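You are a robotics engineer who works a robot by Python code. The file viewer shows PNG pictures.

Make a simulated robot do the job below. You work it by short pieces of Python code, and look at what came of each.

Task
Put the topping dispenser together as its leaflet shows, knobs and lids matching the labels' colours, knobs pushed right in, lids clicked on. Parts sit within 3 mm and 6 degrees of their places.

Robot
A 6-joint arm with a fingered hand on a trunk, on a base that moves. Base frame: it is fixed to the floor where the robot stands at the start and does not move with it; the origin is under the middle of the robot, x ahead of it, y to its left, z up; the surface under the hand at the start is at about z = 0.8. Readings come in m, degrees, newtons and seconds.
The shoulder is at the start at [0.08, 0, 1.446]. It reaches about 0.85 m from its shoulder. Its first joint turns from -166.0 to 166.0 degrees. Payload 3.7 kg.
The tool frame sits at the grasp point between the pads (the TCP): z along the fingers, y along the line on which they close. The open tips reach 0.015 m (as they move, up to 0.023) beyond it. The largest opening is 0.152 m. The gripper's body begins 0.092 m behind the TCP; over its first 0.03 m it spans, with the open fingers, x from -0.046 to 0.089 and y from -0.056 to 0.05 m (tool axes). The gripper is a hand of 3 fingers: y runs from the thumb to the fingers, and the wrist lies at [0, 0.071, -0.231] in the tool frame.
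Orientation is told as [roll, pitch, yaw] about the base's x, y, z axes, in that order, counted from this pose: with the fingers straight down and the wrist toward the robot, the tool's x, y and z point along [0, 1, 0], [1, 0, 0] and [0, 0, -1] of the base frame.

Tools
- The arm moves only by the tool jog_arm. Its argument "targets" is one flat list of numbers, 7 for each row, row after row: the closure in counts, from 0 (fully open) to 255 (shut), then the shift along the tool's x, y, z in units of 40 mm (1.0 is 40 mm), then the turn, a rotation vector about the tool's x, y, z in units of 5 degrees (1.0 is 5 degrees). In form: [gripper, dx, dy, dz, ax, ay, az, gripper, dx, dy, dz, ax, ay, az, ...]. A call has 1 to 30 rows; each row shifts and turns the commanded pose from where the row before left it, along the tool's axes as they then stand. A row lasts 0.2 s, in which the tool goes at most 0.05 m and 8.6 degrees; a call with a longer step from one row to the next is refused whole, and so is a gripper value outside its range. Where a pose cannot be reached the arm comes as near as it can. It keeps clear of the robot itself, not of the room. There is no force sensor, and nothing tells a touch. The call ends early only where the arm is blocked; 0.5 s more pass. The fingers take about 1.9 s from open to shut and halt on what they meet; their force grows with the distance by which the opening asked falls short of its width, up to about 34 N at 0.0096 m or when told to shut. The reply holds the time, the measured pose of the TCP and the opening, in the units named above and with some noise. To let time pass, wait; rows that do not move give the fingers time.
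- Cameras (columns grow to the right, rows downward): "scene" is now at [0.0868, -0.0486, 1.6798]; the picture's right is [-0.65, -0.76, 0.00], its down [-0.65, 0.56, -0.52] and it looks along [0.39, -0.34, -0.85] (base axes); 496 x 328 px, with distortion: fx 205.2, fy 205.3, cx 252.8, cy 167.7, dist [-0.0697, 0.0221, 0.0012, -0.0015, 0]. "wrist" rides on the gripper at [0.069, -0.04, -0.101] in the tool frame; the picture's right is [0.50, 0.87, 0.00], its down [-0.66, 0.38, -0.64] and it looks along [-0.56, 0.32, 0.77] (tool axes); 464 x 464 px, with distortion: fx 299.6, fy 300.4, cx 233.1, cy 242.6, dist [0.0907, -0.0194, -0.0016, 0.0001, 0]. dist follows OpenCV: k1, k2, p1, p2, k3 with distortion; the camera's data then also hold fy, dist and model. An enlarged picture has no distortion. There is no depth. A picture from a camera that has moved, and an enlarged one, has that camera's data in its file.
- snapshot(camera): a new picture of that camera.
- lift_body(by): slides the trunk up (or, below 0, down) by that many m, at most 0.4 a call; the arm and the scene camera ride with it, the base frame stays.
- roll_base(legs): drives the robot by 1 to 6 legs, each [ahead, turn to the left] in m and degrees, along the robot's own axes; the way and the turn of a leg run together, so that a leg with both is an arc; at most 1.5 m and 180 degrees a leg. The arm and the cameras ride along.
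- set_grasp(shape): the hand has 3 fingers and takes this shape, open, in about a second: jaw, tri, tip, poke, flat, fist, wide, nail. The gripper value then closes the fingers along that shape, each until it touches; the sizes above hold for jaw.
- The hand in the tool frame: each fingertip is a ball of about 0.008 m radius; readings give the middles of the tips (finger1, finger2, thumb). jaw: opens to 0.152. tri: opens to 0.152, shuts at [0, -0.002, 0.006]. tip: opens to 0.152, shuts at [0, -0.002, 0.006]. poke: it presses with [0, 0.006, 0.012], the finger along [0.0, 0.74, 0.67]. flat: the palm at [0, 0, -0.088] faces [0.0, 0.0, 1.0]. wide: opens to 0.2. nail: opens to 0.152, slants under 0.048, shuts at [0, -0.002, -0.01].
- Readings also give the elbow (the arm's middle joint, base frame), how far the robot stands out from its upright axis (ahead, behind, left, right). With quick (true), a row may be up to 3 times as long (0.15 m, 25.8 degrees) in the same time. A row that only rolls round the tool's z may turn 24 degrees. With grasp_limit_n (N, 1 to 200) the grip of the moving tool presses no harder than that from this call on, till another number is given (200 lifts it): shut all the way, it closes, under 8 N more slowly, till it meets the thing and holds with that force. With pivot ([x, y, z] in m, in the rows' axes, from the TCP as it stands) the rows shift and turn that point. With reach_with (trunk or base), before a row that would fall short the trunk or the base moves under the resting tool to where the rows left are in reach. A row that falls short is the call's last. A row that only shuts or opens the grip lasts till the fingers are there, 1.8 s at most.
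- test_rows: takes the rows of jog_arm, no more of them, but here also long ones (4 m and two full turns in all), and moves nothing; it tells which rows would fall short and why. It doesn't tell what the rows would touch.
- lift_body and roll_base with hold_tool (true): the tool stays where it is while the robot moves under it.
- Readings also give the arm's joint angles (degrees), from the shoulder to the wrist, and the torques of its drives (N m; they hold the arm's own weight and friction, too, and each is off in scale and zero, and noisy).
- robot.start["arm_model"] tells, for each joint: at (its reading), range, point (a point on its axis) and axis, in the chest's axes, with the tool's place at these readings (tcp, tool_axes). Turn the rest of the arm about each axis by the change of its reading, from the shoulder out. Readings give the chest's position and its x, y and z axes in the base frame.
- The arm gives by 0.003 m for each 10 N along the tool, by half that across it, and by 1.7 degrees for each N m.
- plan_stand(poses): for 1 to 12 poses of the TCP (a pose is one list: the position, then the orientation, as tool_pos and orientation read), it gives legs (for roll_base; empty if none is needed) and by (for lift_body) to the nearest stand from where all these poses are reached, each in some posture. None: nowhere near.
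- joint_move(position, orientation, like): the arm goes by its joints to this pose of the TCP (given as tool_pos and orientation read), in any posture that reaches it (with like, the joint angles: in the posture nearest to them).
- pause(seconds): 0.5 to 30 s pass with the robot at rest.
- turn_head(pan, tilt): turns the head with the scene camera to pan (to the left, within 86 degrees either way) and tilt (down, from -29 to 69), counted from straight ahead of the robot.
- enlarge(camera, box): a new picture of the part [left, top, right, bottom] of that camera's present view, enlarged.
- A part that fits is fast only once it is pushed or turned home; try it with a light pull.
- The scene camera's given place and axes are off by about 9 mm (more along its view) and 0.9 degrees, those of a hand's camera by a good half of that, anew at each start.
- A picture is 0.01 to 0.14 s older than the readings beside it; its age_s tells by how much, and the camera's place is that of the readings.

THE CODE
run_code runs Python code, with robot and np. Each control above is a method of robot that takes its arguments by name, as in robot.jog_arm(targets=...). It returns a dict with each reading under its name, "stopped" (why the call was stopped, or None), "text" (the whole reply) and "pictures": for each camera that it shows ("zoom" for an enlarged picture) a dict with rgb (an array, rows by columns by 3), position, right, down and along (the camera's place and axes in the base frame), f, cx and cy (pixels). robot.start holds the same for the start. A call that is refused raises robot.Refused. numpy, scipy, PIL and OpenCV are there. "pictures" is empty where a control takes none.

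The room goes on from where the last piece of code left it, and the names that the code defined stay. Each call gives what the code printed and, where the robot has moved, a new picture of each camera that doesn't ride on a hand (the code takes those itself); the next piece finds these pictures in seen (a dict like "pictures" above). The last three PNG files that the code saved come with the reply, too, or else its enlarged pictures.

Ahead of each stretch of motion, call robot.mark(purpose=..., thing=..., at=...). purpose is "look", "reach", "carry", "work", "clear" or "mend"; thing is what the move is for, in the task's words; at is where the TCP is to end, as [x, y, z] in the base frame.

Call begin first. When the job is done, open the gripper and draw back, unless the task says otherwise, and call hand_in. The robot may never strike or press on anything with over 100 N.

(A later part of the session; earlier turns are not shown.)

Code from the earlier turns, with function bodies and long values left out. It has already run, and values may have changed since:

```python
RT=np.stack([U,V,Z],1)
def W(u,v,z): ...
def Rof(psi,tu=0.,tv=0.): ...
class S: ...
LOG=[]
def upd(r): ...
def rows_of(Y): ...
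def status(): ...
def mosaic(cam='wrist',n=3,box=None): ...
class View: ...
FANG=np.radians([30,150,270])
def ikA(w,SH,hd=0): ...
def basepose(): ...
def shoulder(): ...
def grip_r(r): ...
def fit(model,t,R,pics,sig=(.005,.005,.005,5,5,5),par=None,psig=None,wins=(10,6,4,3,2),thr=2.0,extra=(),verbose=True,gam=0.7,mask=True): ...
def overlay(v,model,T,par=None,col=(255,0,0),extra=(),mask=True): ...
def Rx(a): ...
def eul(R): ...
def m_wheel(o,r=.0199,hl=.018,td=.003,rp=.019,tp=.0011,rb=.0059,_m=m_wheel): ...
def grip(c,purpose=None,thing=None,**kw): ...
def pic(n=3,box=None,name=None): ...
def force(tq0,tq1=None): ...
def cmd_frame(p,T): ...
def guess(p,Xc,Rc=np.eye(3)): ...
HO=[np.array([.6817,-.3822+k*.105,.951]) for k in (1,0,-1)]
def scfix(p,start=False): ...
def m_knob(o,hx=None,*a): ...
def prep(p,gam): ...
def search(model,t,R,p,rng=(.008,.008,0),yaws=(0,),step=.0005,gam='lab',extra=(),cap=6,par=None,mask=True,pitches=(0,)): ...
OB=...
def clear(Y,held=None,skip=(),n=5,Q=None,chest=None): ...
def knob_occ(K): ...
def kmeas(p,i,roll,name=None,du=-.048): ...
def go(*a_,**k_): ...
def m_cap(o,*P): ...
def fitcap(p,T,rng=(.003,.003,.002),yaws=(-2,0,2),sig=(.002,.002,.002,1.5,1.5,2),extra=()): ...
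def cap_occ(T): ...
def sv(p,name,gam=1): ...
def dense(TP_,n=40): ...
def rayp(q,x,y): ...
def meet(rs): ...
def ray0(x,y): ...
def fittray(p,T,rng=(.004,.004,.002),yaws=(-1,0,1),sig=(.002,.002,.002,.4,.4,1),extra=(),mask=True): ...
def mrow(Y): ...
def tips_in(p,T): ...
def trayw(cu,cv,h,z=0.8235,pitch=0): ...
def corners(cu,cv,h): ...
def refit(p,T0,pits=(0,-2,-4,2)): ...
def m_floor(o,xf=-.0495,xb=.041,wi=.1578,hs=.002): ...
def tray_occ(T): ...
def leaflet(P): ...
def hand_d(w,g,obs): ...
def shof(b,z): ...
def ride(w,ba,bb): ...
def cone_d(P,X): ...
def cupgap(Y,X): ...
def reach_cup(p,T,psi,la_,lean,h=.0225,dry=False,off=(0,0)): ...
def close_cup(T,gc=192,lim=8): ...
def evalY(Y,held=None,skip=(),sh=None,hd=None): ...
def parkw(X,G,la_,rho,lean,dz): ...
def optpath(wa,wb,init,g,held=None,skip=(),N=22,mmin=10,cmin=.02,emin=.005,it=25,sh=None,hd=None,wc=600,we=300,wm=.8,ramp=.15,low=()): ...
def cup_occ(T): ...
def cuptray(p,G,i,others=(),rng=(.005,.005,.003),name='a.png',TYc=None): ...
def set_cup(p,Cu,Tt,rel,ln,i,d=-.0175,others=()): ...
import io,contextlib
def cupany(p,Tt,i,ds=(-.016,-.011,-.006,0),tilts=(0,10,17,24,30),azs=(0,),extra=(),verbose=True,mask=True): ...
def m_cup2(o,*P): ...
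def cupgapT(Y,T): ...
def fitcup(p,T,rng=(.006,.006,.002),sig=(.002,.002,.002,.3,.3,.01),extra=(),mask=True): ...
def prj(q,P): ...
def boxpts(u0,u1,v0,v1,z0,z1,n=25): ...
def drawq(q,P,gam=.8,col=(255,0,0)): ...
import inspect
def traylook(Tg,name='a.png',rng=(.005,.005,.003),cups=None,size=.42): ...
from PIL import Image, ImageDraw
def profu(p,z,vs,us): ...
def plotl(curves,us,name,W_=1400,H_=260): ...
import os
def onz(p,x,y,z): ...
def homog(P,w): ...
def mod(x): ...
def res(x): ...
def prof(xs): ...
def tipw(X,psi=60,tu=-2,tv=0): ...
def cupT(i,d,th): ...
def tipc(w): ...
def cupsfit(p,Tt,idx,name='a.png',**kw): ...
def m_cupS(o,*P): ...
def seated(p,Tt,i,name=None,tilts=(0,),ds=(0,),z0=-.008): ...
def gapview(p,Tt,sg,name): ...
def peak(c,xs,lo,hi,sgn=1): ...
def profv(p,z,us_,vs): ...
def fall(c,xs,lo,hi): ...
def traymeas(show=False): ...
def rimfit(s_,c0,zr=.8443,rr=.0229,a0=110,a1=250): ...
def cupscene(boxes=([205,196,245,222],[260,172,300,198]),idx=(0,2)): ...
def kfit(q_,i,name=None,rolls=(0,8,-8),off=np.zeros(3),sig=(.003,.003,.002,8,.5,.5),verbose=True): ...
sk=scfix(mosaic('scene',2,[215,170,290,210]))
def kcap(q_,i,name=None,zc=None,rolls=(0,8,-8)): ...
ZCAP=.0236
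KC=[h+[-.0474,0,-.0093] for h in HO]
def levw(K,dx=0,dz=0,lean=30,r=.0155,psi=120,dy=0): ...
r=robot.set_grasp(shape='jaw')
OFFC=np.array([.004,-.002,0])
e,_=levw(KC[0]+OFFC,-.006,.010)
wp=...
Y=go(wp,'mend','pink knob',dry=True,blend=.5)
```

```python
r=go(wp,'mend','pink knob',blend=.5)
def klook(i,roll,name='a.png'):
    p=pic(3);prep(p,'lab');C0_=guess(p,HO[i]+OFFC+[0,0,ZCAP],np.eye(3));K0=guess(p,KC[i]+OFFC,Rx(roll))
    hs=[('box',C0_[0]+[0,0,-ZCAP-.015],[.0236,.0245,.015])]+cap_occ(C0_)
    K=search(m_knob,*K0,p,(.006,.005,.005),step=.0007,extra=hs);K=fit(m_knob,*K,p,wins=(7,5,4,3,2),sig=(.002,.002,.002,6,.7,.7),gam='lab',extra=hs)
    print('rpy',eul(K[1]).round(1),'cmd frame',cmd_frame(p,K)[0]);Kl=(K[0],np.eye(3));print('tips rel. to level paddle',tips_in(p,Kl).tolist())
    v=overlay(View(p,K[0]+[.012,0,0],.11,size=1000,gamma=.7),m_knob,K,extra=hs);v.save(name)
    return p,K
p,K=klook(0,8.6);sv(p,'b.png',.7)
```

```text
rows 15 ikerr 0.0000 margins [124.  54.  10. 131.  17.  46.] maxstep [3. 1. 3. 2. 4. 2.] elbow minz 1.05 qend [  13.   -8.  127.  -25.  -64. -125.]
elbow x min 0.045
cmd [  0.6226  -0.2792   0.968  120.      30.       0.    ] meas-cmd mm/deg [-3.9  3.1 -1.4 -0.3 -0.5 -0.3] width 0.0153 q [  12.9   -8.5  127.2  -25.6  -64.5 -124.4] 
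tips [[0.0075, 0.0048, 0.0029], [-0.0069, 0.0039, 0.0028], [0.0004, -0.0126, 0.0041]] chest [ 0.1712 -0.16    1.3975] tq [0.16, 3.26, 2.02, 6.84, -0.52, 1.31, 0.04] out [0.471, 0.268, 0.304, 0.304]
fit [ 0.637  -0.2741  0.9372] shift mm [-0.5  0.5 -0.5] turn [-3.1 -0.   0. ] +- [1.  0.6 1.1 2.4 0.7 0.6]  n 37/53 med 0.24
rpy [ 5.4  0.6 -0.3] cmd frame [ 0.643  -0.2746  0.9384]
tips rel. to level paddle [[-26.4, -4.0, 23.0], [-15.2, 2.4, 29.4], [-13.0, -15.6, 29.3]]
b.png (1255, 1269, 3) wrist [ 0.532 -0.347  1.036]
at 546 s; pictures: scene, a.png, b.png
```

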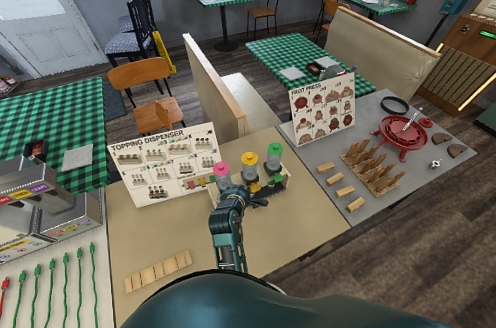

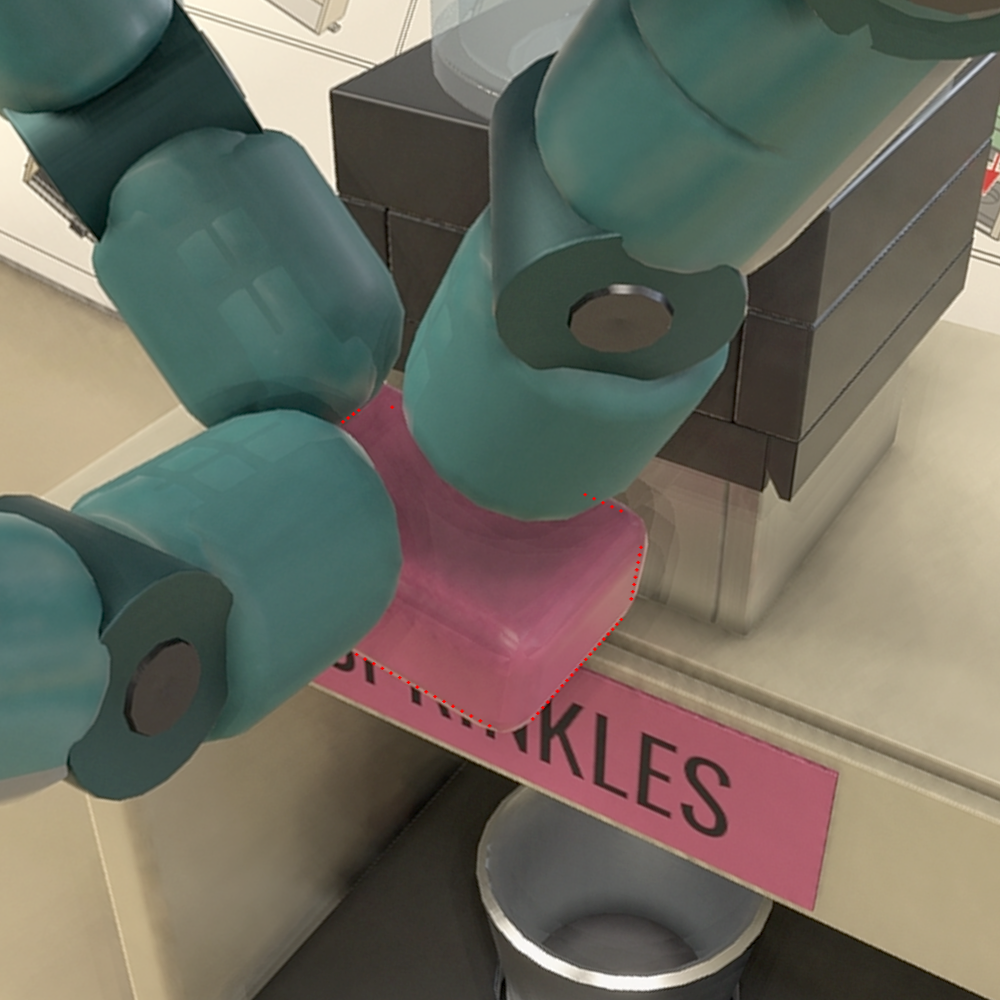

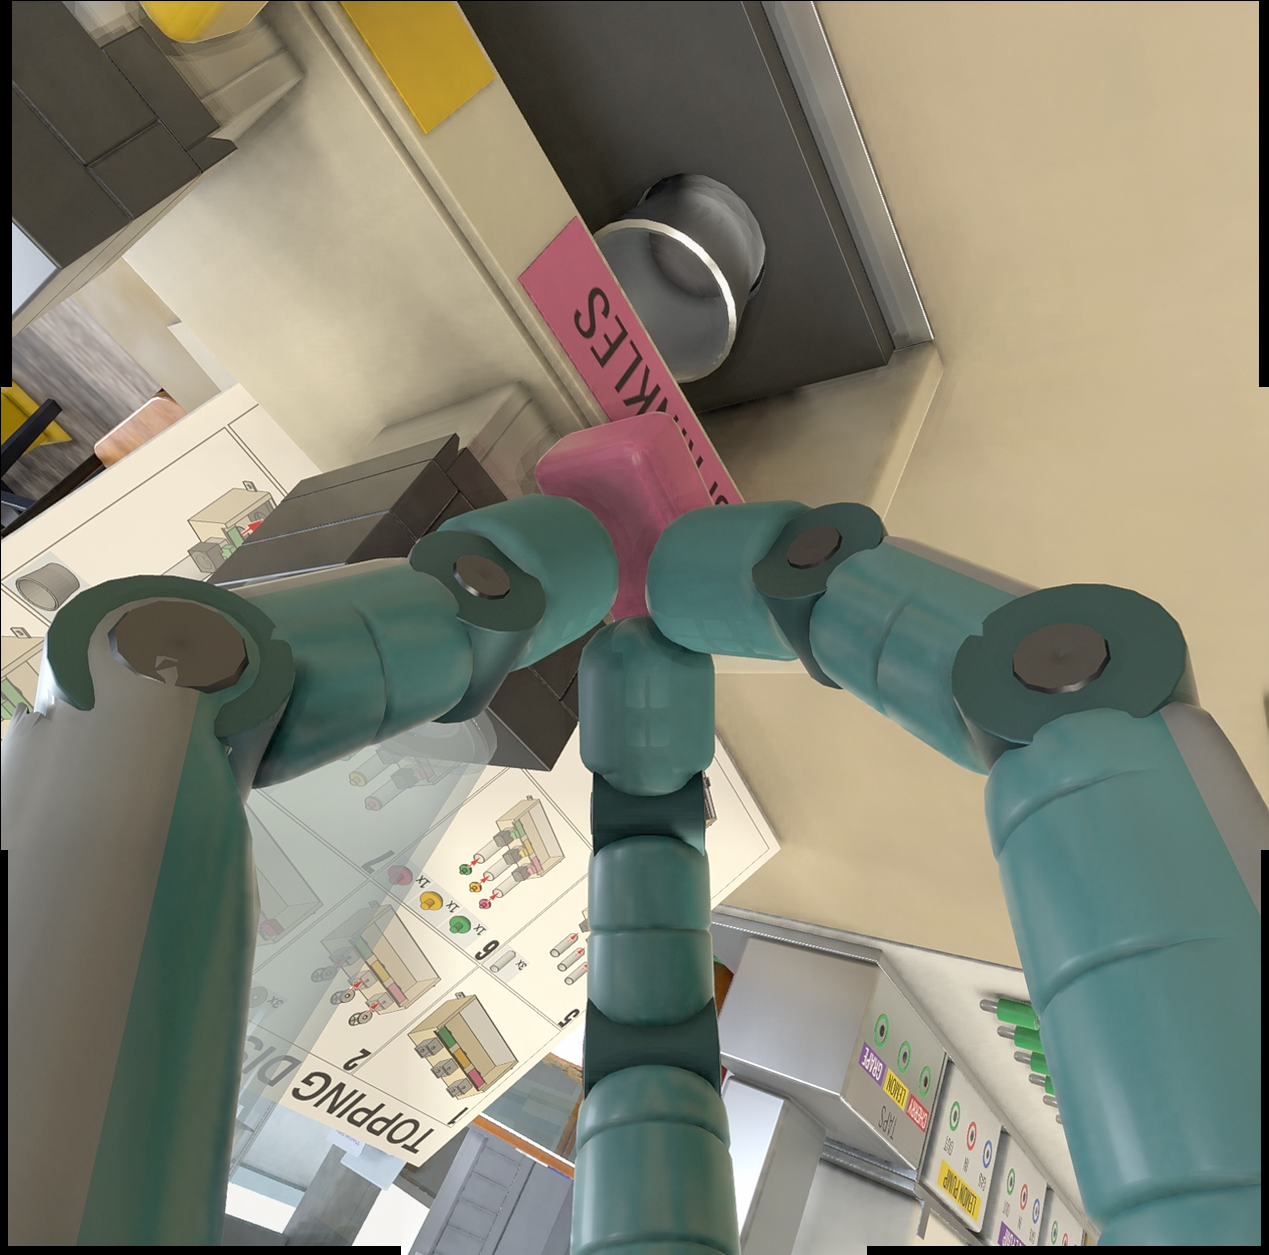

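```python
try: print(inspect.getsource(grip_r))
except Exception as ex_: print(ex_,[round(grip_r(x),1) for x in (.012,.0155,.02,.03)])
print(S.r['text'])
```

```text
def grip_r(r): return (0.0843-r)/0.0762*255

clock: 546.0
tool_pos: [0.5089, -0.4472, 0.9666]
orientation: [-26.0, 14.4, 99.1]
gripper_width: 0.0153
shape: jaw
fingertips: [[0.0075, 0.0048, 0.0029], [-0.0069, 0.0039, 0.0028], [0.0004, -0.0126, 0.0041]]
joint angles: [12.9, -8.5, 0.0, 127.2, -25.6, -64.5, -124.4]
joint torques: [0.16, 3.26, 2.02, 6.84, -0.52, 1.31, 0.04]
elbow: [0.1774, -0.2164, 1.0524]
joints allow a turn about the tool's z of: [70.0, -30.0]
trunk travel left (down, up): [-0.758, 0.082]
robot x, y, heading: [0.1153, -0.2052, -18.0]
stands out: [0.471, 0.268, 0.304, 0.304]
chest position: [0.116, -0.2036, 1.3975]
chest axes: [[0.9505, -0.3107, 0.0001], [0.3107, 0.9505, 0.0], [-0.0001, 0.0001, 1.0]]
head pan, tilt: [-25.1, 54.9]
at 546 s; pictures: none, as the robot has not moved
```

```python
print(type(LOG[-1]),LOG[-1].keys() if isinstance(LOG[-1],dict) else LOG[-1])
seenw=[]
for k,v in list(globals().items()):
    if isinstance(v,dict) and 'rgb' in v and 'S' in v and isinstance(v['S'],dict) and 'tips' in v['S']:
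        t=np.array(v['S']['tips']);rr_=np.hypot(t[:,0],t[:,1])*1e3
        if rr_.mean()<27: seenw.append((round(rr_.mean(),1),k,rr_.round(1).tolist(),(t[:,2]*1e3).round(1).tolist(),v['S'].get('g')))
for s_ in sorted(seenw)[:40]: print(s_)
```

```text
<class 'dict'> dict_keys(['r', 'w'])
(np.float64(4.5), 'M58', [5.1, 4.3, 4.0], [5.5, 5.6, 4.6], None)
(np.float64(5.9), 'M46', [6.3, 6.0, 5.3], [5.9, 4.1, 6.2], None)
(np.float64(6.3), 'M45', [6.7, 6.6, 5.6], [5.8, 6.5, 6.8], None)
(np.float64(9.2), 'M23', [10.1, 11.1, 6.4], [8.3, 6.9, 7.5], None)
(np.float64(9.2), 'MS2', [10.1, 11.1, 6.4], [8.3, 6.9, 7.5], None)
(np.float64(9.8), 'p', [8.9, 7.9, 12.6], [2.9, 2.8, 4.1], None)
(np.float64(15.7), 'M116', [15.8, 16.2, 15.2], [6.0, 4.5, 4.1], None)
(np.float64(15.7), 'M117', [15.8, 16.2, 15.2], [6.0, 4.5, 4.1], None)
(np.float64(15.8), 'M111', [16.5, 14.7, 16.3], [3.9, 5.0, 3.9], None)
(np.float64(15.8), 'M115', [16.0, 16.2, 15.2], [4.7, 4.5, 4.1], None)
(np.float64(15.9), 'M118', [16.4, 16.2, 15.2], [4.7, 4.5, 4.1], None)
(np.float64(15.9), 'M49', [16.0, 15.9, 15.8], [5.0, 5.3, 5.2], None)
(np.float64(15.9), 'q_', [16.4, 16.2, 15.2], [4.7, 4.5, 4.1], None)
(np.float64(16.3), 'M108', [16.5, 15.5, 16.8], [5.8, 5.9, 5.4], None)
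(np.float64(16.3), 'M109', [16.5, 15.5, 16.8], [5.8, 5.9, 5.4], None)
(np.float64(16.3), 'M110', [16.5, 15.5, 16.8], [5.8, 5.9, 5.4], None)
(np.float64(16.5), 'M112', [16.2, 15.6, 17.6], [5.7, 4.5, 5.2], None)
(np.float64(16.6), 'M50', [16.8, 16.2, 16.8], [5.8, 5.6, 5.5], None)
(np.float64(17.2), 'M74', [17.8, 16.7, 17.2], [5.5, 4.8, 5.3], None)
(np.float64(17.2), 'M75', [17.8, 16.7, 17.2], [5.5, 4.8, 5.3], None)
(np.float64(17.5), 'M107', [18.1, 16.8, 17.5], [4.3, 5.5, 5.2], None)
(np.float64(22.1), 'M43', [13.9, 26.8, 25.5], [2.2, 4.4, 5.1], None)
(np.float64(22.8), 'M10', [14.2, 28.2, 26.0], [0.6, 6.3, 6.3], None)
(np.float64(22.8), 'M14', [13.4, 28.1, 26.9], [1.2, 5.3, 5.8], None)
(np.float64(23.0), 'M7', [14.2, 26.3, 28.5], [0.5, 4.5, 6.4], None)
(np.float64(23.1), 'M4', [14.2, 27.8, 27.4], [0.5, 6.1, 5.9], None)
(np.float64(23.1), 'M5', [14.2, 27.8, 27.4], [0.5, 6.1, 5.9], None)
(np.float64(23.1), 'M56', [22.2, 24.3, 22.7], [4.9, 4.0, 4.9], None)
(np.float64(23.1), 'M8', [14.2, 28.0, 27.0], [0.5, 6.3, 5.8], None)
(np.float64(23.2), 'M15', [15.3, 27.5, 26.9], [1.7, 5.5, 5.8], None)
(np.float64(23.2), 'M6', [14.2, 26.1, 29.2], [0.5, 4.7, 5.7], None)
(np.float64(23.2), 'M61', [13.6, 27.7, 28.3], [2.1, 4.8, 6.9], None)
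(np.float64(23.2), 'M62', [13.6, 27.5, 28.3], [2.1, 6.4, 6.9], None)
(np.float64(23.2), 'M63', [13.6, 27.5, 28.3], [2.1, 6.4, 6.9], None)
(np.float64(23.2), 'PT2', [15.6, 27.0, 26.9], [2.3, 4.7, 5.5], None)
(np.float64(23.2), 'z1', [15.6, 27.0, 26.9], [2.3, 4.7, 5.5], None)
(np.float64(23.2), 'z2', [15.6, 27.0, 26.9], [2.3, 4.7, 5.5], None)
(np.float64(23.4), 'M12', [15.1, 27.7, 27.5], [1.9, 6.3, 6.0], None)
(np.float64(23.5), 'M16', [16.2, 27.5, 26.9], [2.5, 5.5, 5.8], None)
(np.float64(23.5), 'M42', [14.2, 28.3, 27.9], [1.0, 6.1, 5.7], None)
at 546 s; pictures: none, as the robot has not moved
```

```python
rows=[]
for n,l in enumerate(LOG):
    r_=l['r']
    try:
        t=np.array(r_['fingertips']);rr_=np.hypot(t[:,0],t[:,1])*1e3
        if rr_.mean()<34 and np.ptp(rr_)<5: rows.append((round(r_['gripper_width']*1e3,1),n,rr_.round(1).tolist(),round(2*rr_.mean()-16,1),r_.get('shape')))
    except Exception as ex_: pass
last=None
for x in sorted(rows):
    if last is None or x[0]-last>.7: print(x);last=x[0]
```

```text
(0.0, 68, [9.2, 10.5, 5.6], np.float64(0.9), 'jaw')
(15.3, 263, [8.9, 7.9, 12.6], np.float64(3.6), 'jaw')
(16.4, 75, [16.8, 16.2, 16.8], np.float64(17.2), 'jaw')
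(17.8, 185, [16.2, 17.3, 16.1], np.float64(17.0), 'jaw')
(18.6, 186, [16.2, 17.0, 16.1], np.float64(16.8), 'jaw')
(19.7, 188, [15.9, 17.8, 16.6], np.float64(17.5), 'jaw')
(20.9, 164, [18.1, 16.8, 17.5], np.float64(18.9), 'jaw')
(21.7, 168, [16.6, 15.5, 16.8], np.float64(16.6), 'jaw')
(22.8, 170, [16.5, 14.7, 16.3], np.float64(15.7), 'jaw')
(32.3, 116, [24.1, 24.8, 25.0], np.float64(33.3), 'jaw')
(34.0, 173, [23.5, 25.6, 25.7], np.float64(33.9), 'jaw')
(34.8, 28, [26.8, 27.6, 26.1], np.float64(37.7), 'jaw')
(35.5, 112, [26.0, 26.3, 26.6], np.float64(36.7), 'jaw')
(36.2, 182, [22.4, 23.7, 24.4], np.float64(31.0), 'jaw')
(37.2, 191, [27.8, 25.5, 25.7], np.float64(36.6), 'jaw')
(38.7, 174, [28.2, 28.2, 28.5], np.float64(40.6), 'jaw')
(39.8, 110, [28.0, 29.0, 27.9], np.float64(40.6), 'jaw')
(42.7, 217, [28.8, 29.4, 28.0], np.float64(41.5), 'jaw')
(44.1, 208, [29.0, 29.4, 29.4], np.float64(42.5), 'jaw')
(44.9, 229, [27.7, 30.1, 28.8], np.float64(41.7), 'jaw')
(46.5, 231, [30.0, 33.0, 30.6], np.float64(46.4), 'jaw')
(47.4, 109, [28.2, 32.2, 32.1], np.float64(45.7), 'jaw')
(50.7, 144, [33.8, 33.1, 31.5], np.float64(49.6), 'jaw')
(51.6, 160, [33.8, 34.6, 32.4], np.float64(51.2), 'jaw')
(52.4, 55, [31.1, 34.8, 34.0], np.float64(50.6), 'jaw')
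(53.3, 148, [34.0, 32.4, 35.4], np.float64(51.9), 'jaw')
at 546 s; pictures: none, as the robot has not moved
```

```python
grip(223,'mend','pink knob')
t=np.array(S.r['fingertips']);print(np.hypot(t[:,0],t[:,1])*1e3)
def klook(i,roll,name='a.png'):
    p=pic(3);prep(p,'lab');C0_=guess(p,HO[i]+OFFC+[0,0,ZCAP],np.eye(3));K0=guess(p,KC[i]+OFFC,Rx(roll))
    ko=knob_occ(K0)[:2]+[('cyl',C0_[0]+[0,0,.04],np.array([0,0,1.]),.026,.04)]
    C=fitcap(p,C0_,rng=(.006,.005,.005),yaws=(-1,0,1),sig=(.003,.003,.003,.4,.4,1),extra=ko)
    K0=(C[0]+[-.0474,0,-ZCAP-.0093],Rx(roll))
    hs=[('box',C[0]+[0,0,-ZCAP-.015],[.0236,.0245,.015])]+cap_occ(C);prep(p,'lab')
    K=search(m_knob,*K0,p,(.003,.002,.002),step=.0005,extra=hs);K=fit(m_knob,*K,p,wins=(7,5,4,3,2),sig=(.002,.001,.001,6,.7,.7),gam='lab',extra=hs)
    print('rpy',eul(K[1]).round(1),'knob - cap nominal',((K[0]-K0[0])*1e3).round(1),'cmd frame',cmd_frame(p,K)[0]);Kl=(K[0],np.eye(3));print('tips rel. to level paddle',tips_in(p,Kl).tolist())
    overlay(overlay(View(p,K[0]+[.015,0,.005],.11,size=1000,gamma=.7),m_knob,K,extra=hs),m_cap,C,col=(0,255,0),extra=ko).save(name)
    return p,K,C
p,K,C=klook(0,8.6)
```

```text
cmd [  0.6226  -0.2792   0.968  120.      30.       0.    ] meas-cmd mm/deg [-4.   3.  -1.4 -0.3 -0.5 -0.3] width 0.0184 q [  12.9   -8.5  127.2  -25.6  -64.5 -124.4] 
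tips [[0.0149, 0.0088, 0.0064], [-0.0151, 0.0088, 0.0054], [0.0002, -0.0179, 0.0059]] chest [ 0.1712 -0.16    1.3975] tq [0.27, 3.0, 1.46, 6.76, -0.51, 1.25, 0.13] out [0.475, 0.268, 0.304, 0.304]
[17.3046 17.4771 17.9011]
fit [ 0.6818 -0.277   0.9768] shift mm [ 0.1 -0.1 -0.3] turn [ 0.  -0.  -0.6] +- [0.3 0.1 0.2 0.2 0.3 0.2]  n 154/192 med 0.24
fit [ 0.6321 -0.2769  0.9431] shift mm [-0.3 -0.4  0.7] turn [1.4 0.1 0.1] +- [0.6 0.4 0.6 1.8 0.7 0.6]  n 57/69 med 0.38
rpy [10.   0.1  0.1] knob - cap nominal [-2.3  0.1 -0.8] cmd frame [ 0.6381 -0.2774  0.9442]
tips rel. to level paddle [[-27.2, -1.5, 10.0], [-5.0, 13.5, 23.5], [-4.8, -17.3, 23.2]]
at 547 s; pictures: scene, a.png
```

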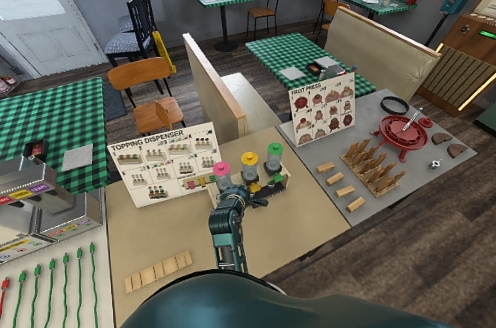

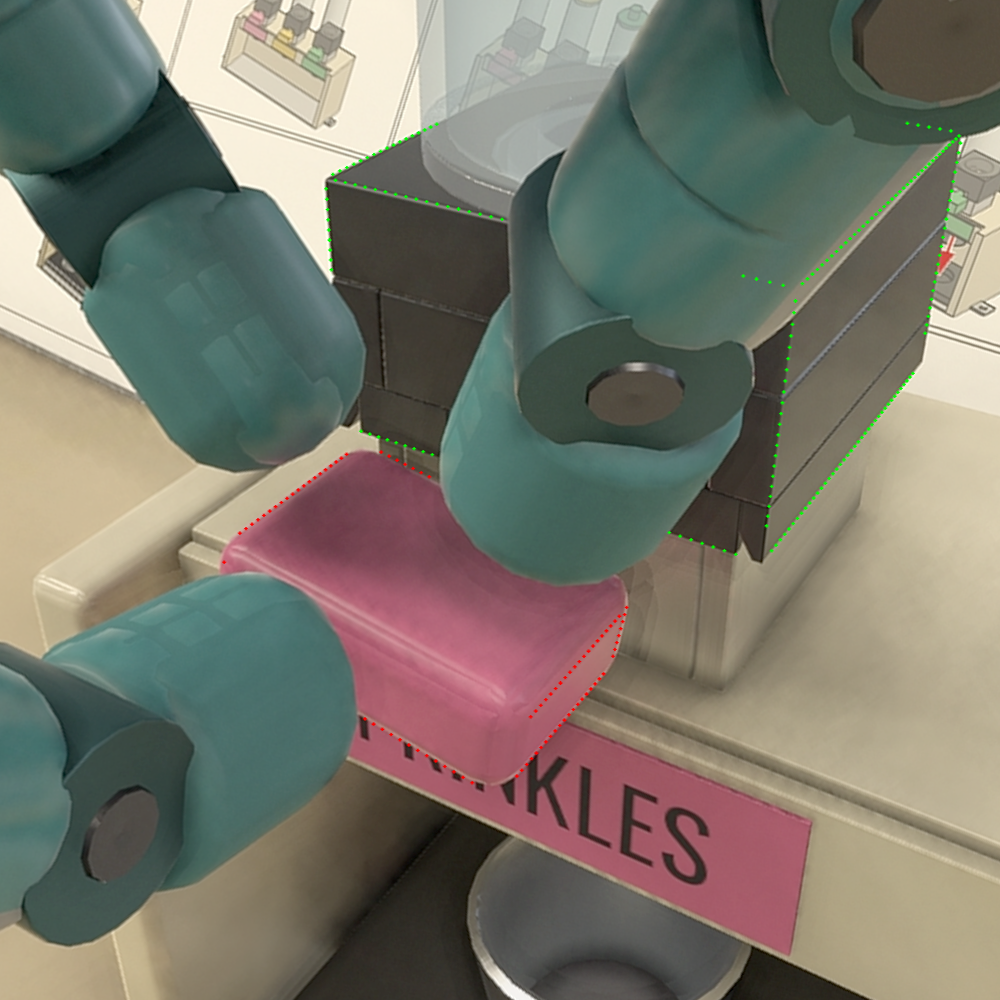

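```python
w=S.w.copy();tq=S.r['joint torques']
wp=[np.r_[w+[.002,.0019,-.004,0,0,0],223,.003],np.r_[w+[.003,.0019,-.009,0,0,0],223,.0015],np.r_[w+[.0105,.0019,-.009,0,0,0],223,.002]]
r=go(wp,'mend','pink knob',blend=.3);print(force(tq))
p,K,C=klook(0,0)
```

```text
rows 10 ikerr 0.0000 margins [151.  58.  20. 138.  51.  48.] maxstep [0. 0. 1. 0. 0. 1.] elbow minz 1.05 qend [  12.   -7.  124.  -26.  -63. -123.]
elbow x min 0.066
cmd [  0.6331  -0.2773   0.959  120.      30.       0.    ] meas-cmd mm/deg [-4.5  4.  -1.7 -0.3 -0.6 -0.3] width 0.0185 q [  11.5   -7.7  124.3  -27.2  -63.3 -122.2] 
tips [[0.0155, 0.0086, 0.0069], [-0.0151, 0.0088, 0.0054], [0.0002, -0.0179, 0.0059]] chest [ 0.1712 -0.16    1.3975] tq [0.75, 3.61, 1.83, 6.9, -0.41, 1.17, 0.03] out [0.484, 0.268, 0.304, 0.304]
[ 0.5  0.7 -0.5]
fit [ 0.6824 -0.2776  0.9771] shift mm [ 1.   0.3 -0.4] turn [-0.  -0.  -0.6] +- [0.3 0.1 0.2 0.2 0.3 0.2]  n 133/195 med 0.24
fit [ 0.6334 -0.2768  0.9428] shift mm [-0.  -0.2  0.1] turn [-0.6  0.1 -0.1] +- [0.7 0.4 0.6 1.2 0.6 0.6]  n 65/72 med 0.17
rpy [-0.6  0.1 -0.1] knob - cap nominal [-1.5  0.8 -1.4] cmd frame [ 0.6398 -0.2784  0.9436]
tips rel. to level paddle [[-18.6, 0.9, 0.8], [3.8, 16.3, 15.0], [4.0, -14.5, 14.7]]
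at 549 s; pictures: scene, a.png
```

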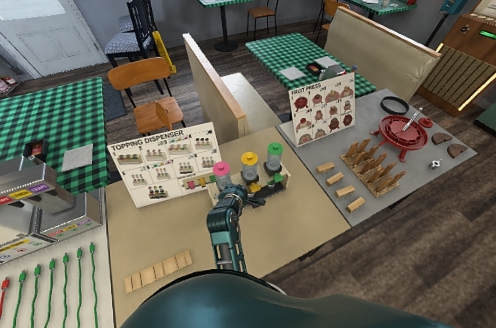

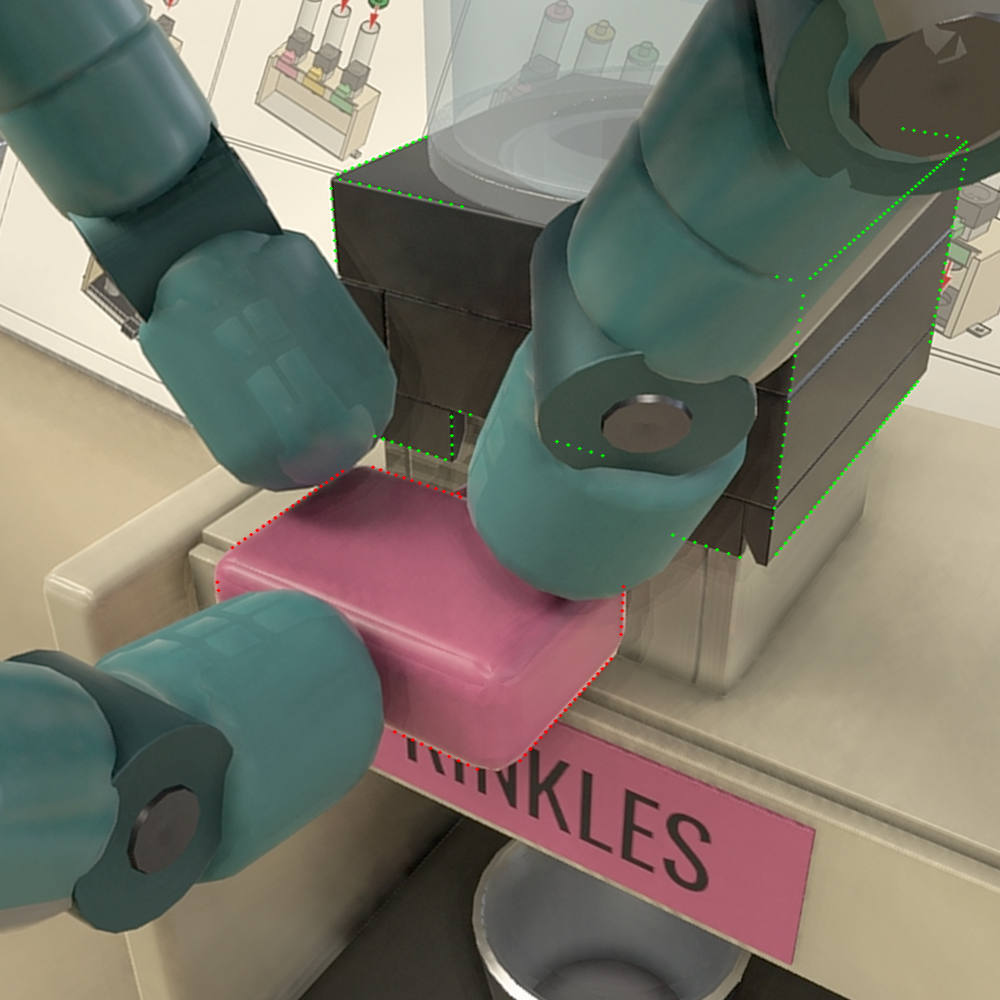

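```python
w=S.w.copy()
r=go([np.r_[w+[.0025,0,0,0,0,0],223,.001]],'mend','pink knob');print(force(tq))
p,K,C=klook(0,0)
```

```text
rows 5 ikerr 0.0000 margins [152.  59.  23. 138.  52.  49.] maxstep [0. 0. 0. 0. 0. 0.] elbow minz 1.05 qend [  12.   -7.  123.  -26.  -63. -123.]
elbow x min 0.073
cmd [  0.6356  -0.2773   0.959  120.      30.       0.    ] meas-cmd mm/deg [-4.6  3.1 -1.9 -0.3 -0.7 -0.3] width 0.0193 q [  11.6   -7.1  123.8  -27.2  -63.3 -122.2] 
tips [[0.0168, 0.0103, 0.0057], [-0.0151, 0.0088, 0.0054], [0.0002, -0.0179, 0.0059]] chest [ 0.1709 -0.1582  1.3987] tq [-0.08, 4.25, 2.0, 6.37, -0.28, 1.61, 0.21] out [0.487, 0.268, 0.304, 0.304]
[-3.3  0.7  1.7]
fit [ 0.682  -0.2773  0.9757] shift mm [ 1.1  0.5 -0.3] turn [-0.  -0.1  0.3] +- [0.3 0.1 0.2 0.3 0.3 0.2]  n 124/186 med 0.23
fit [ 0.6326 -0.2774  0.942 ] shift mm [ 0.4 -0.1  0.2] turn [-2.4 -0.1  0.3] +- [0.6 0.4 0.6 1.1 0.6 0.6]  n 72/77 med 0.28
rpy [-2.4 -0.1  0.3] knob - cap nominal [-2.1 -0.1 -0.8] cmd frame [ 0.6394 -0.2784  0.9442]
tips rel. to level paddle [[-18.0, 1.8, 0.2], [6.7, 16.3, 14.3], [6.8, -14.5, 14.0]]
at 550 s; pictures: scene, a.png
```

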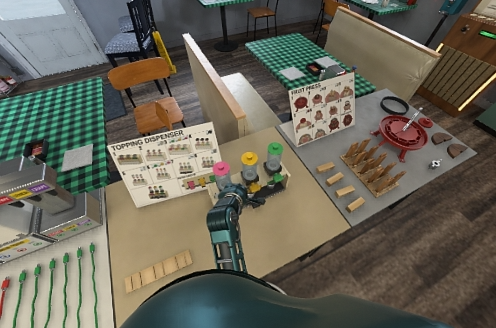

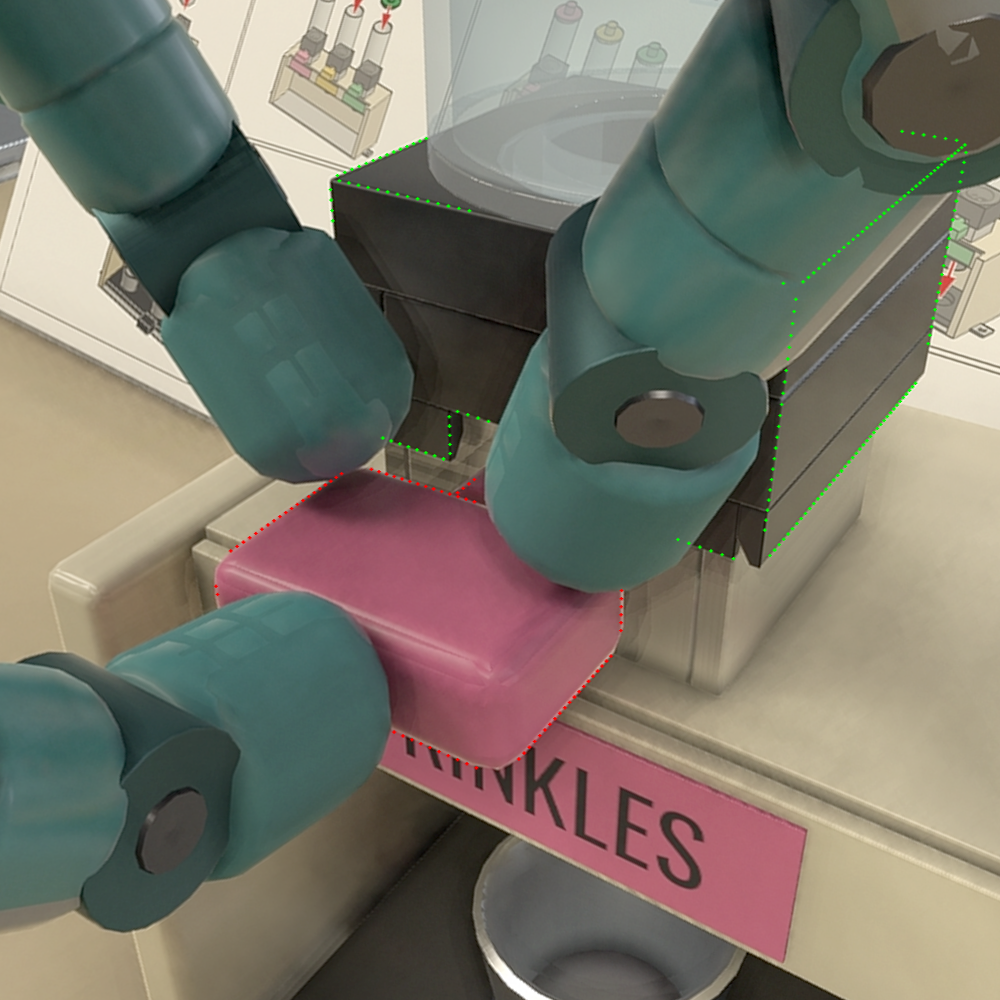

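```python
w=S.w.copy();WL0=w.copy()
e=np.r_[.6226,-.2773-.105+.0005,.968,120,30,0]
wp=[np.r_[w+[-.002,0,.0035,0,0,0],223,.0015],np.r_[w+[-.012,-.003,.014,0,0,0],223,.008],np.r_[(w+e)/2+[-.016,0,.014,0,0,0],223,.025],np.r_[e+[-.005,.003,.005,0,0,0],223,.02],np.r_[e,223,.005]]
Y=go(wp,'mend','yellow knob',dry=True,blend=.4);mrow(Y);clear(np.array(Y)[3:]-np.r_[OFFC,0,0,0,0],n=6)
r=go(wp,'mend','yellow knob',blend=.4)
p,K,C=klook(1,5)
K0_,F0_,im=kmeas(p,0,0,'b.png')
```

```text
rows 12 ikerr 0.0000 margins [129.  59.  20. 138.  51.  27.] maxstep [6. 2. 2. 5. 1. 5.] elbow minz 1.06 qend [  35.   -1.  119.   -5.  -59. -145.]
elbow x min 0.071
[23, 23, 23, 23, 21, 20, 19, 20, 21, 23, 26, 26, 26]
clear: ['k0/finger -5@0', 'k1/finger 6@9', 't0/finger 7@0', 'h0/finger 9@0', 't1/finger 16@9', 'h1/finger 21@9']
rows 12 ikerr 0.0000 margins [129.  59.  20. 138.  51.  27.] maxstep [6. 2. 2. 5. 1. 5.] elbow minz 1.06 qend [  35.   -1.  119.   -5.  -59. -145.]
elbow x min 0.071
cmd [  0.6226  -0.3818   0.968  120.      30.       0.    ] meas-cmd mm/deg [-4.7  2.8 -0.7 -0.2 -0.1 -0.5] width 0.0187 q [  34.2   -1.8  120.2   -5.5  -58.7 -144.7] 
tips [[0.0157, 0.0091, 0.0062], [-0.0151, 0.0088, 0.0054], [0.0002, -0.0179, 0.0059]] chest [ 0.17   -0.1587  1.3976] tq [0.53, 4.61, 1.75, 6.45, -0.27, 1.51, 0.06] out [0.476, 0.268, 0.304, 0.311]
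fit [ 0.6808 -0.3829  0.9772] shift mm [-0.9 -0.4  1. ] turn [-0.1 -0.1  0.2] +- [0.3 0.1 0.2 0.2 0.3 0.1]  n 184/196 med 0.30
fit [ 0.6317 -0.3846  0.9442] shift mm [ 0.3 -0.2 -0.1] turn [ 2.7 -0.1  0.3] +- [0.5 0.3 0.5 1.2 0.7 0.6]  n 82/92 med 0.26
rpy [ 7.7 -0.1  0.3] knob - cap nominal [-1.7 -1.7 -0.1] cmd frame [ 0.6375 -0.3859  0.9445]
tips rel. to level paddle [[-27.5, 4.4, 9.2], [-4.5, 19.4, 23.1], [-4.4, -11.4, 22.9]]
fit [ 0.6794 -0.3801  0.9545] shift mm [ 0.2 -0.1 -0. ] turn [-0.1  0.   0.1] +- [0.2 0.1 0.1 0.1 0.1 0.1]  n 341/739 med 0.44
fit [ 0.6318 -0.2751  0.9446] shift mm [-0.3 -0.3 -0.5] turn [ 7.4  0.1 -0. ] +- [0.5 0.5 0.4 1.9 0.7 0.7]  n 36/141 med 0.76
roll.. [7.4 0.1 0. ] collar [-0.9 -0.3 -0.5] in hand [  1.  105.4 -26.6]
at 553 s; pictures: scene, a.png, b.png
```

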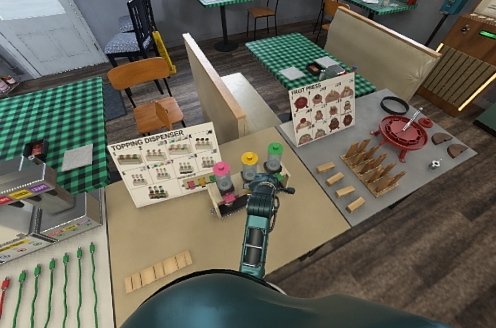

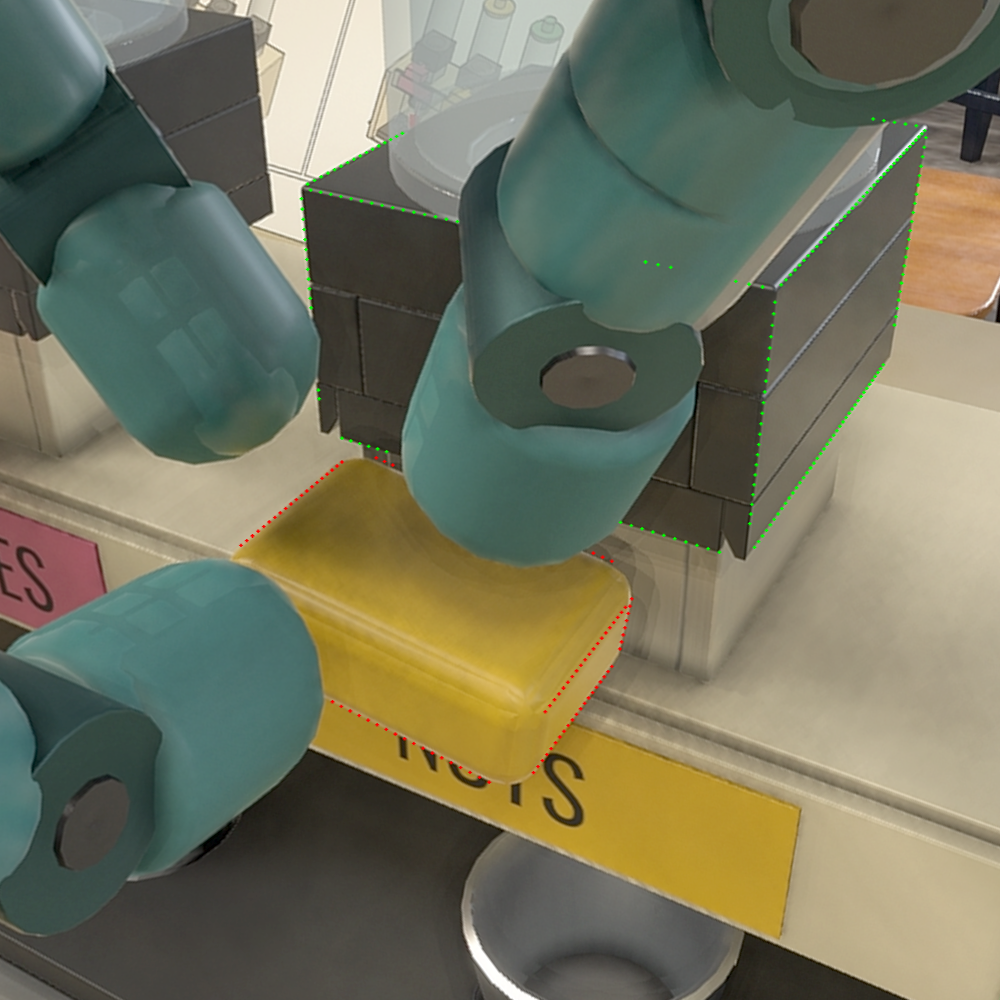

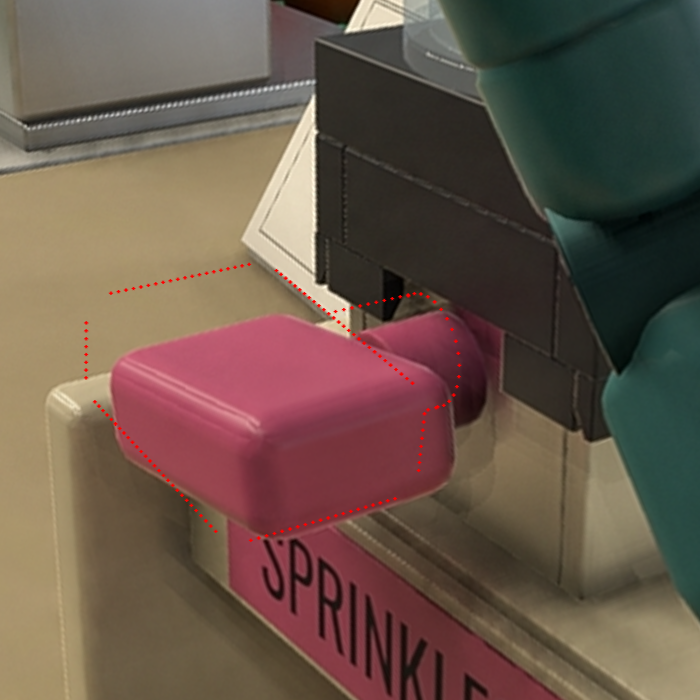

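```python
w=S.w.copy();tq=S.r['joint torques']
wp=[np.r_[w+[.002,-.0032,-.004,0,0,0],223,.003],np.r_[w+[.003,-.0032,-.0087,0,0,0],223,.0015],np.r_[w+[.012,-.0032,-.0087,0,0,0],223,.002]]
r=go(wp,'mend','yellow knob',blend=.3);print(force(tq))
p,K,C=klook(1,0)
def kfar(p,i,roll=0,name='b.png'):
    prep(p,'lab');K0=guess(p,KC[i]+OFFC,Rx(roll));hs=[('box',K0[0]+[.0474,0,-.006],[.0236,.0245,.015])]+cap_occ((K0[0]+[.0474,0,.0093+ZCAP],np.eye(3)))
    K=search(m_knob,*K0,p,(.007,.004,.006),step=.0007,extra=hs);K=fit(m_knob,*K,p,wins=(7,5,4,3,2),sig=(.002,.002,.002,6,.5,.5),gam='lab',extra=hs)
    print(i,'rpy',eul(K[1]).round(1));overlay(View(p,K[0]+[.012,0,0],.07,size=700,gamma=.7),m_knob,K,extra=hs).save(name);return K
Kp=kfar(p,0)
```

```text
rows 11 ikerr 0.0000 margins [129.  65.  28. 158.  56.  27.] maxstep [0. 0. 1. 0. 0. 0.] elbow minz 1.06 qend [  34.    1.  116.   -6.  -57. -144.]
elbow x min 0.106
cmd [  0.6346  -0.385    0.9593 120.      30.       0.    ] meas-cmd mm/deg [-6.   3.4 -1.5 -0.2 -0.1 -0.4] width 0.0189 q [  33.4   -0.7  116.8   -6.5  -56.6 -143.6] 
tips [[0.0155, 0.0091, 0.0061], [-0.0151, 0.0088, 0.0054], [0.0002, -0.0179, 0.0059]] chest [ 0.1696 -0.1589  1.3976] tq [-0.18, 6.24, 2.11, 7.04, -0.17, 1.51, 0.18] out [0.486, 0.268, 0.304, 0.314]
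[-0.6 -0.5 -1.6]
fit [ 0.6754 -0.3846  0.9668] shift mm [ 1.   0.1 -0.6] turn [-0.1  0.1 -0.3] +- [1.5 0.5 0.8 0.3 0.3 0.2]  n 99/183 med 0.33
fit [ 0.6313 -0.3832  0.9359] shift mm [ 0.3 -0.2 -0.1] turn [-0.6  0.  -0. ] +- [0.7 0.5 0.8 2.1 0.7 0.7]  n 22/80 med 0.21
rpy [-0.6  0.  -0. ] knob - cap nominal [3.3 1.3 1.9] cmd frame [ 0.6395 -0.3844  0.9378]
tips rel. to level paddle [[-17.4, -0.3, 7.3], [5.5, 14.6, 21.1], [5.6, -16.2, 20.8]]
fit [ 0.6323 -0.2786  0.9415] shift mm [-0.5 -0.1 -0.9] turn [-6.6 -0.1  0.1] +- [0.6 1.2 0.6 1.  0.5 0.5]  n 86/139 med 0.40
0 rpy [-6.8  0.1 -0.3]
at 555 s; pictures: scene, a.png, b.png
```

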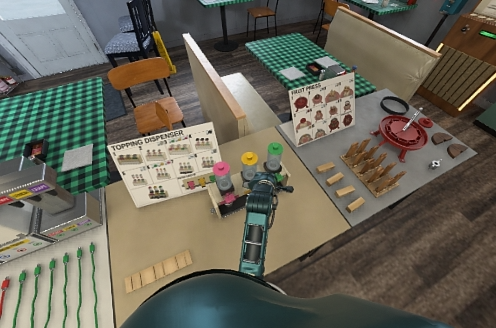

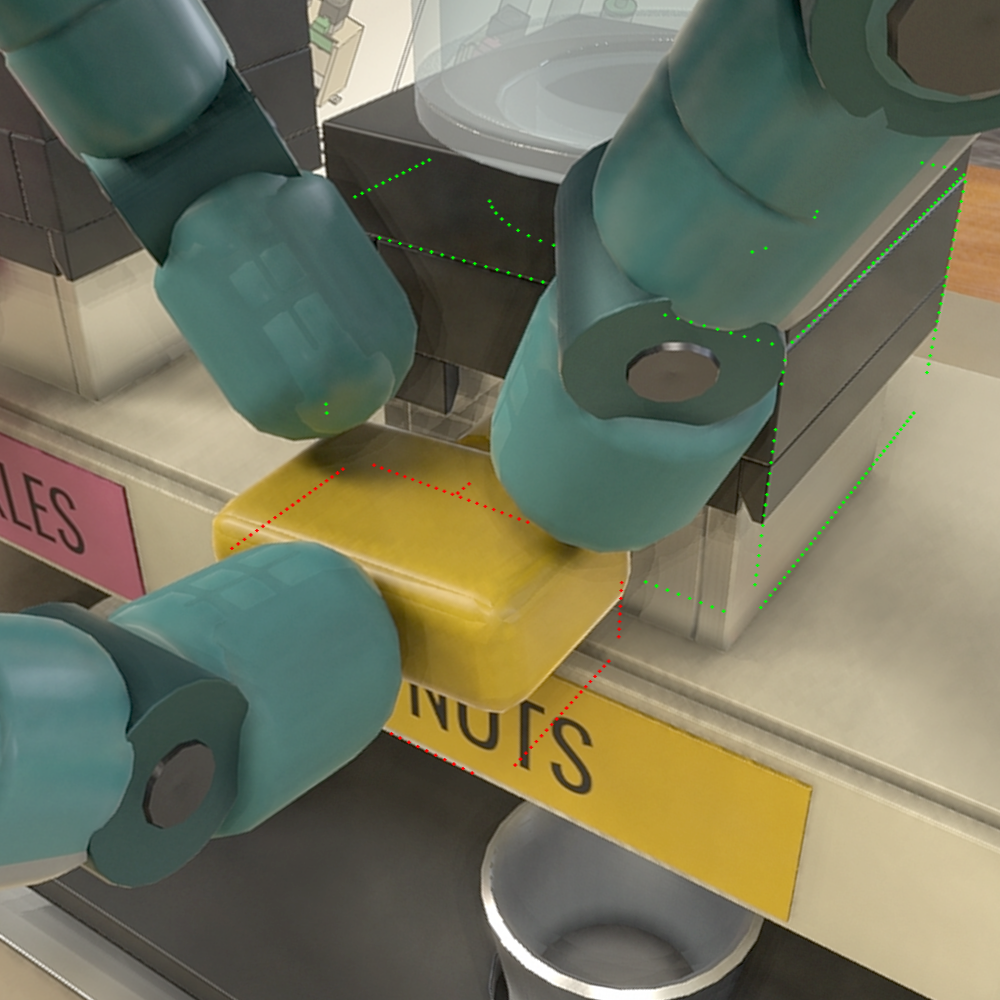

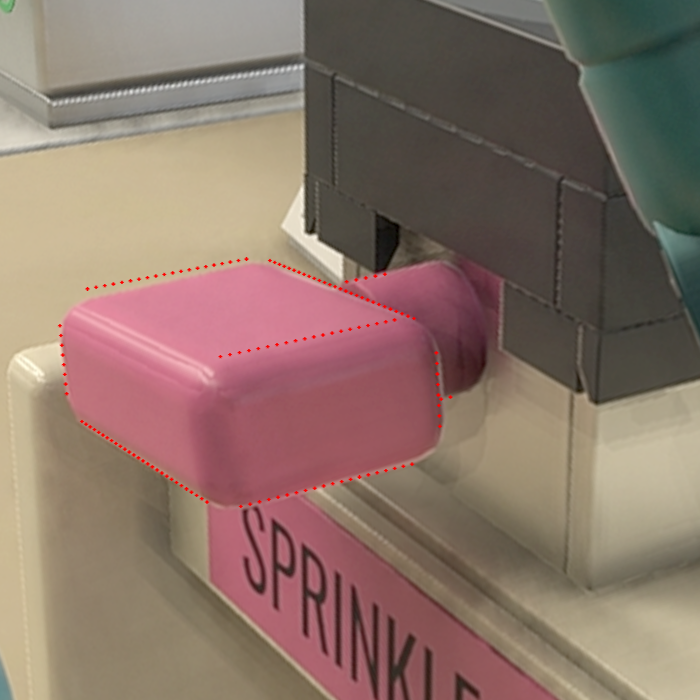

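```python
def kbest(p,i,X0c,name,rolls=(-8,-4,0,4,8),rng=(.003,.003,.003),size=.07):
    prep(p,'lab');res=[]
    for ro in rolls:
        K0=guess(p,X0c,Rx(ro));hs=[('box',K0[0]+[.0474,0,-.006],[.0236,.0245,.015])]+cap_occ((K0[0]+[.0474,0,.0093+ZCAP],np.eye(3)));s=io.StringIO()
        try:
            with contextlib.redirect_stdout(s):
                K=search(m_knob,*K0,p,rng,step=.0006,extra=hs);K=fit(m_knob,*K,p,wins=(9,7,5,4,3,2),sig=(.004,.004,.004,6,.8,.8),gam='lab',extra=hs)
        except Exception as ex_: continue
        t=s.getvalue();n=t.split(' n ')[1].split()[0].split('/');res.append((int(n[0])/int(n[1]),K,hs,t.strip()[-22:]))
    print(i,[(round(x[0],2),round(float(eul(x[1][1])[0]),1),x[3][-4:]) for x in res])
    b=max(res,key=lambda x:x[0]);K=b[1];print('  best rpy',eul(K[1]).round(1),'cmd',cmd_frame(p,K)[0],'tips',tips_in(p,(K[0],np.eye(3))).tolist())
    overlay(View(p,K[0]+[.008,0,0],size,size=700,gamma=.7),m_knob,K,extra=b[2]).save(name);return K
p=pic(4)
Ky=kbest(p,1,np.array([.6388,-.3855,.9445]),'a.png')
Kp=kbest(p,0,np.array([.6388,-.2805,.9445]),'b.png',rng=(.004,.004,.004))
```

```text
1 [(0.83, -6.5, '0.34'), (0.85, -6.1, '0.34'), (0.79, -4.7, '0.29'), (0.49, 2.1, '0.29'), (0.49, 5.3, '0.34')]
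  best rpy [-6.1  0.3  0. ] cmd [ 0.6395 -0.385   0.945 ] tips [[-17.4, 0.2, 0.1], [5.5, 15.2, 13.8], [5.7, -15.6, 13.6]]
0 [(0.76, -8.1, '0.33'), (0.76, -8.0, '0.31'), (0.76, -8.0, '0.29'), (0.31, 4.3, '0.52'), (0.34, 8.3, '0.25')]
  best rpy [-8.1 -0.1 -0.1] cmd [ 0.6404 -0.2792  0.9433] tips [[-18.9, -105.5, 2.2], [4.0, -90.6, 16.0], [4.1, -121.3, 15.7]]
at 555 s; pictures: a.png, b.png
```

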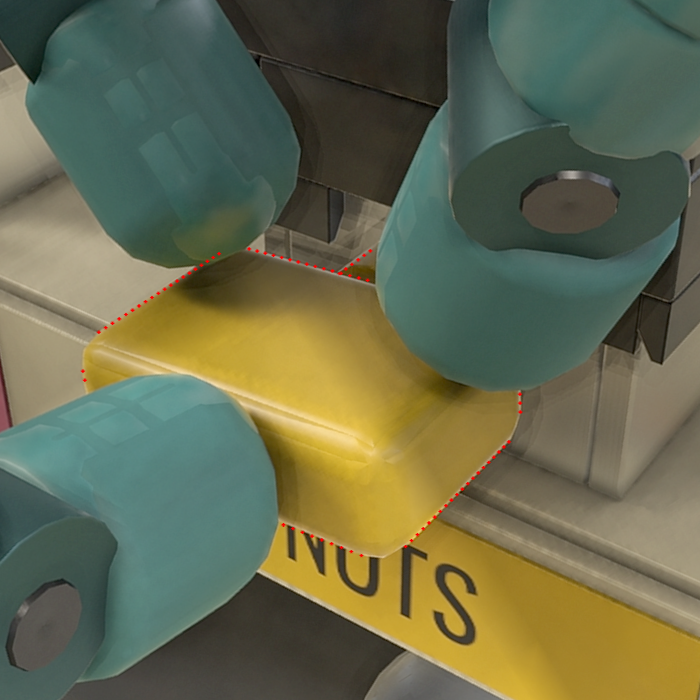

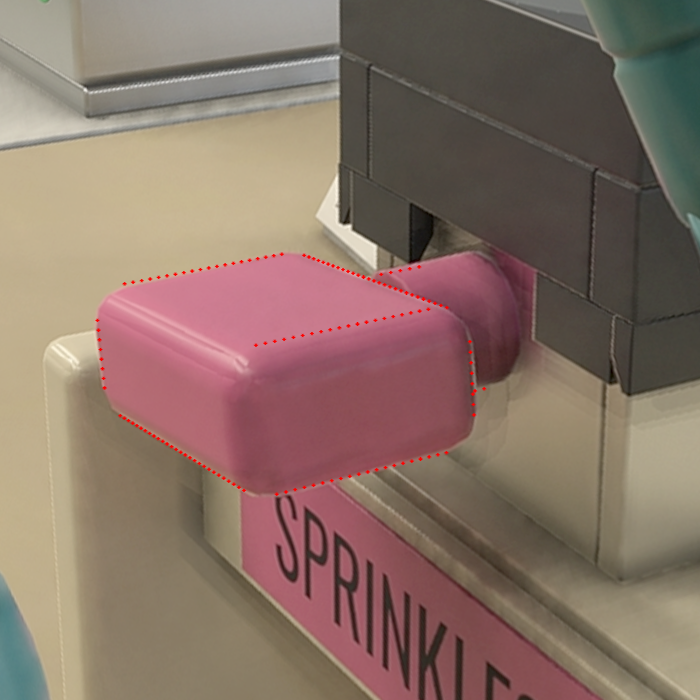

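```python
sk2=scfix(mosaic('scene',2,[215,170,290,210]))
kfit(sk2,0,'a.png',rolls=(-8,-4,0,4,8))
ims=[]
for q_ in (sk,sk2):
    View(q_,KC[0]+[.01,0,0],.08,size=600,gamma=.8).save('t.png');ims.append(np.array(Image.open('t.png')))
os.remove('t.png');Image.fromarray(np.hstack(ims)).save('b.png')
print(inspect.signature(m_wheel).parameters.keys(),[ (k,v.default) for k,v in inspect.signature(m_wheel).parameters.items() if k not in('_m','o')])
```

```text
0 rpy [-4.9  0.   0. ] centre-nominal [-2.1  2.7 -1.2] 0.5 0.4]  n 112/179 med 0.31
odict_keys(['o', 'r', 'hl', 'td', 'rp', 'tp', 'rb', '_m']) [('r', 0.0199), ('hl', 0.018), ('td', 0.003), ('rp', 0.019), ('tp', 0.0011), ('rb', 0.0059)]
at 555 s; pictures: a.png, b.png
```

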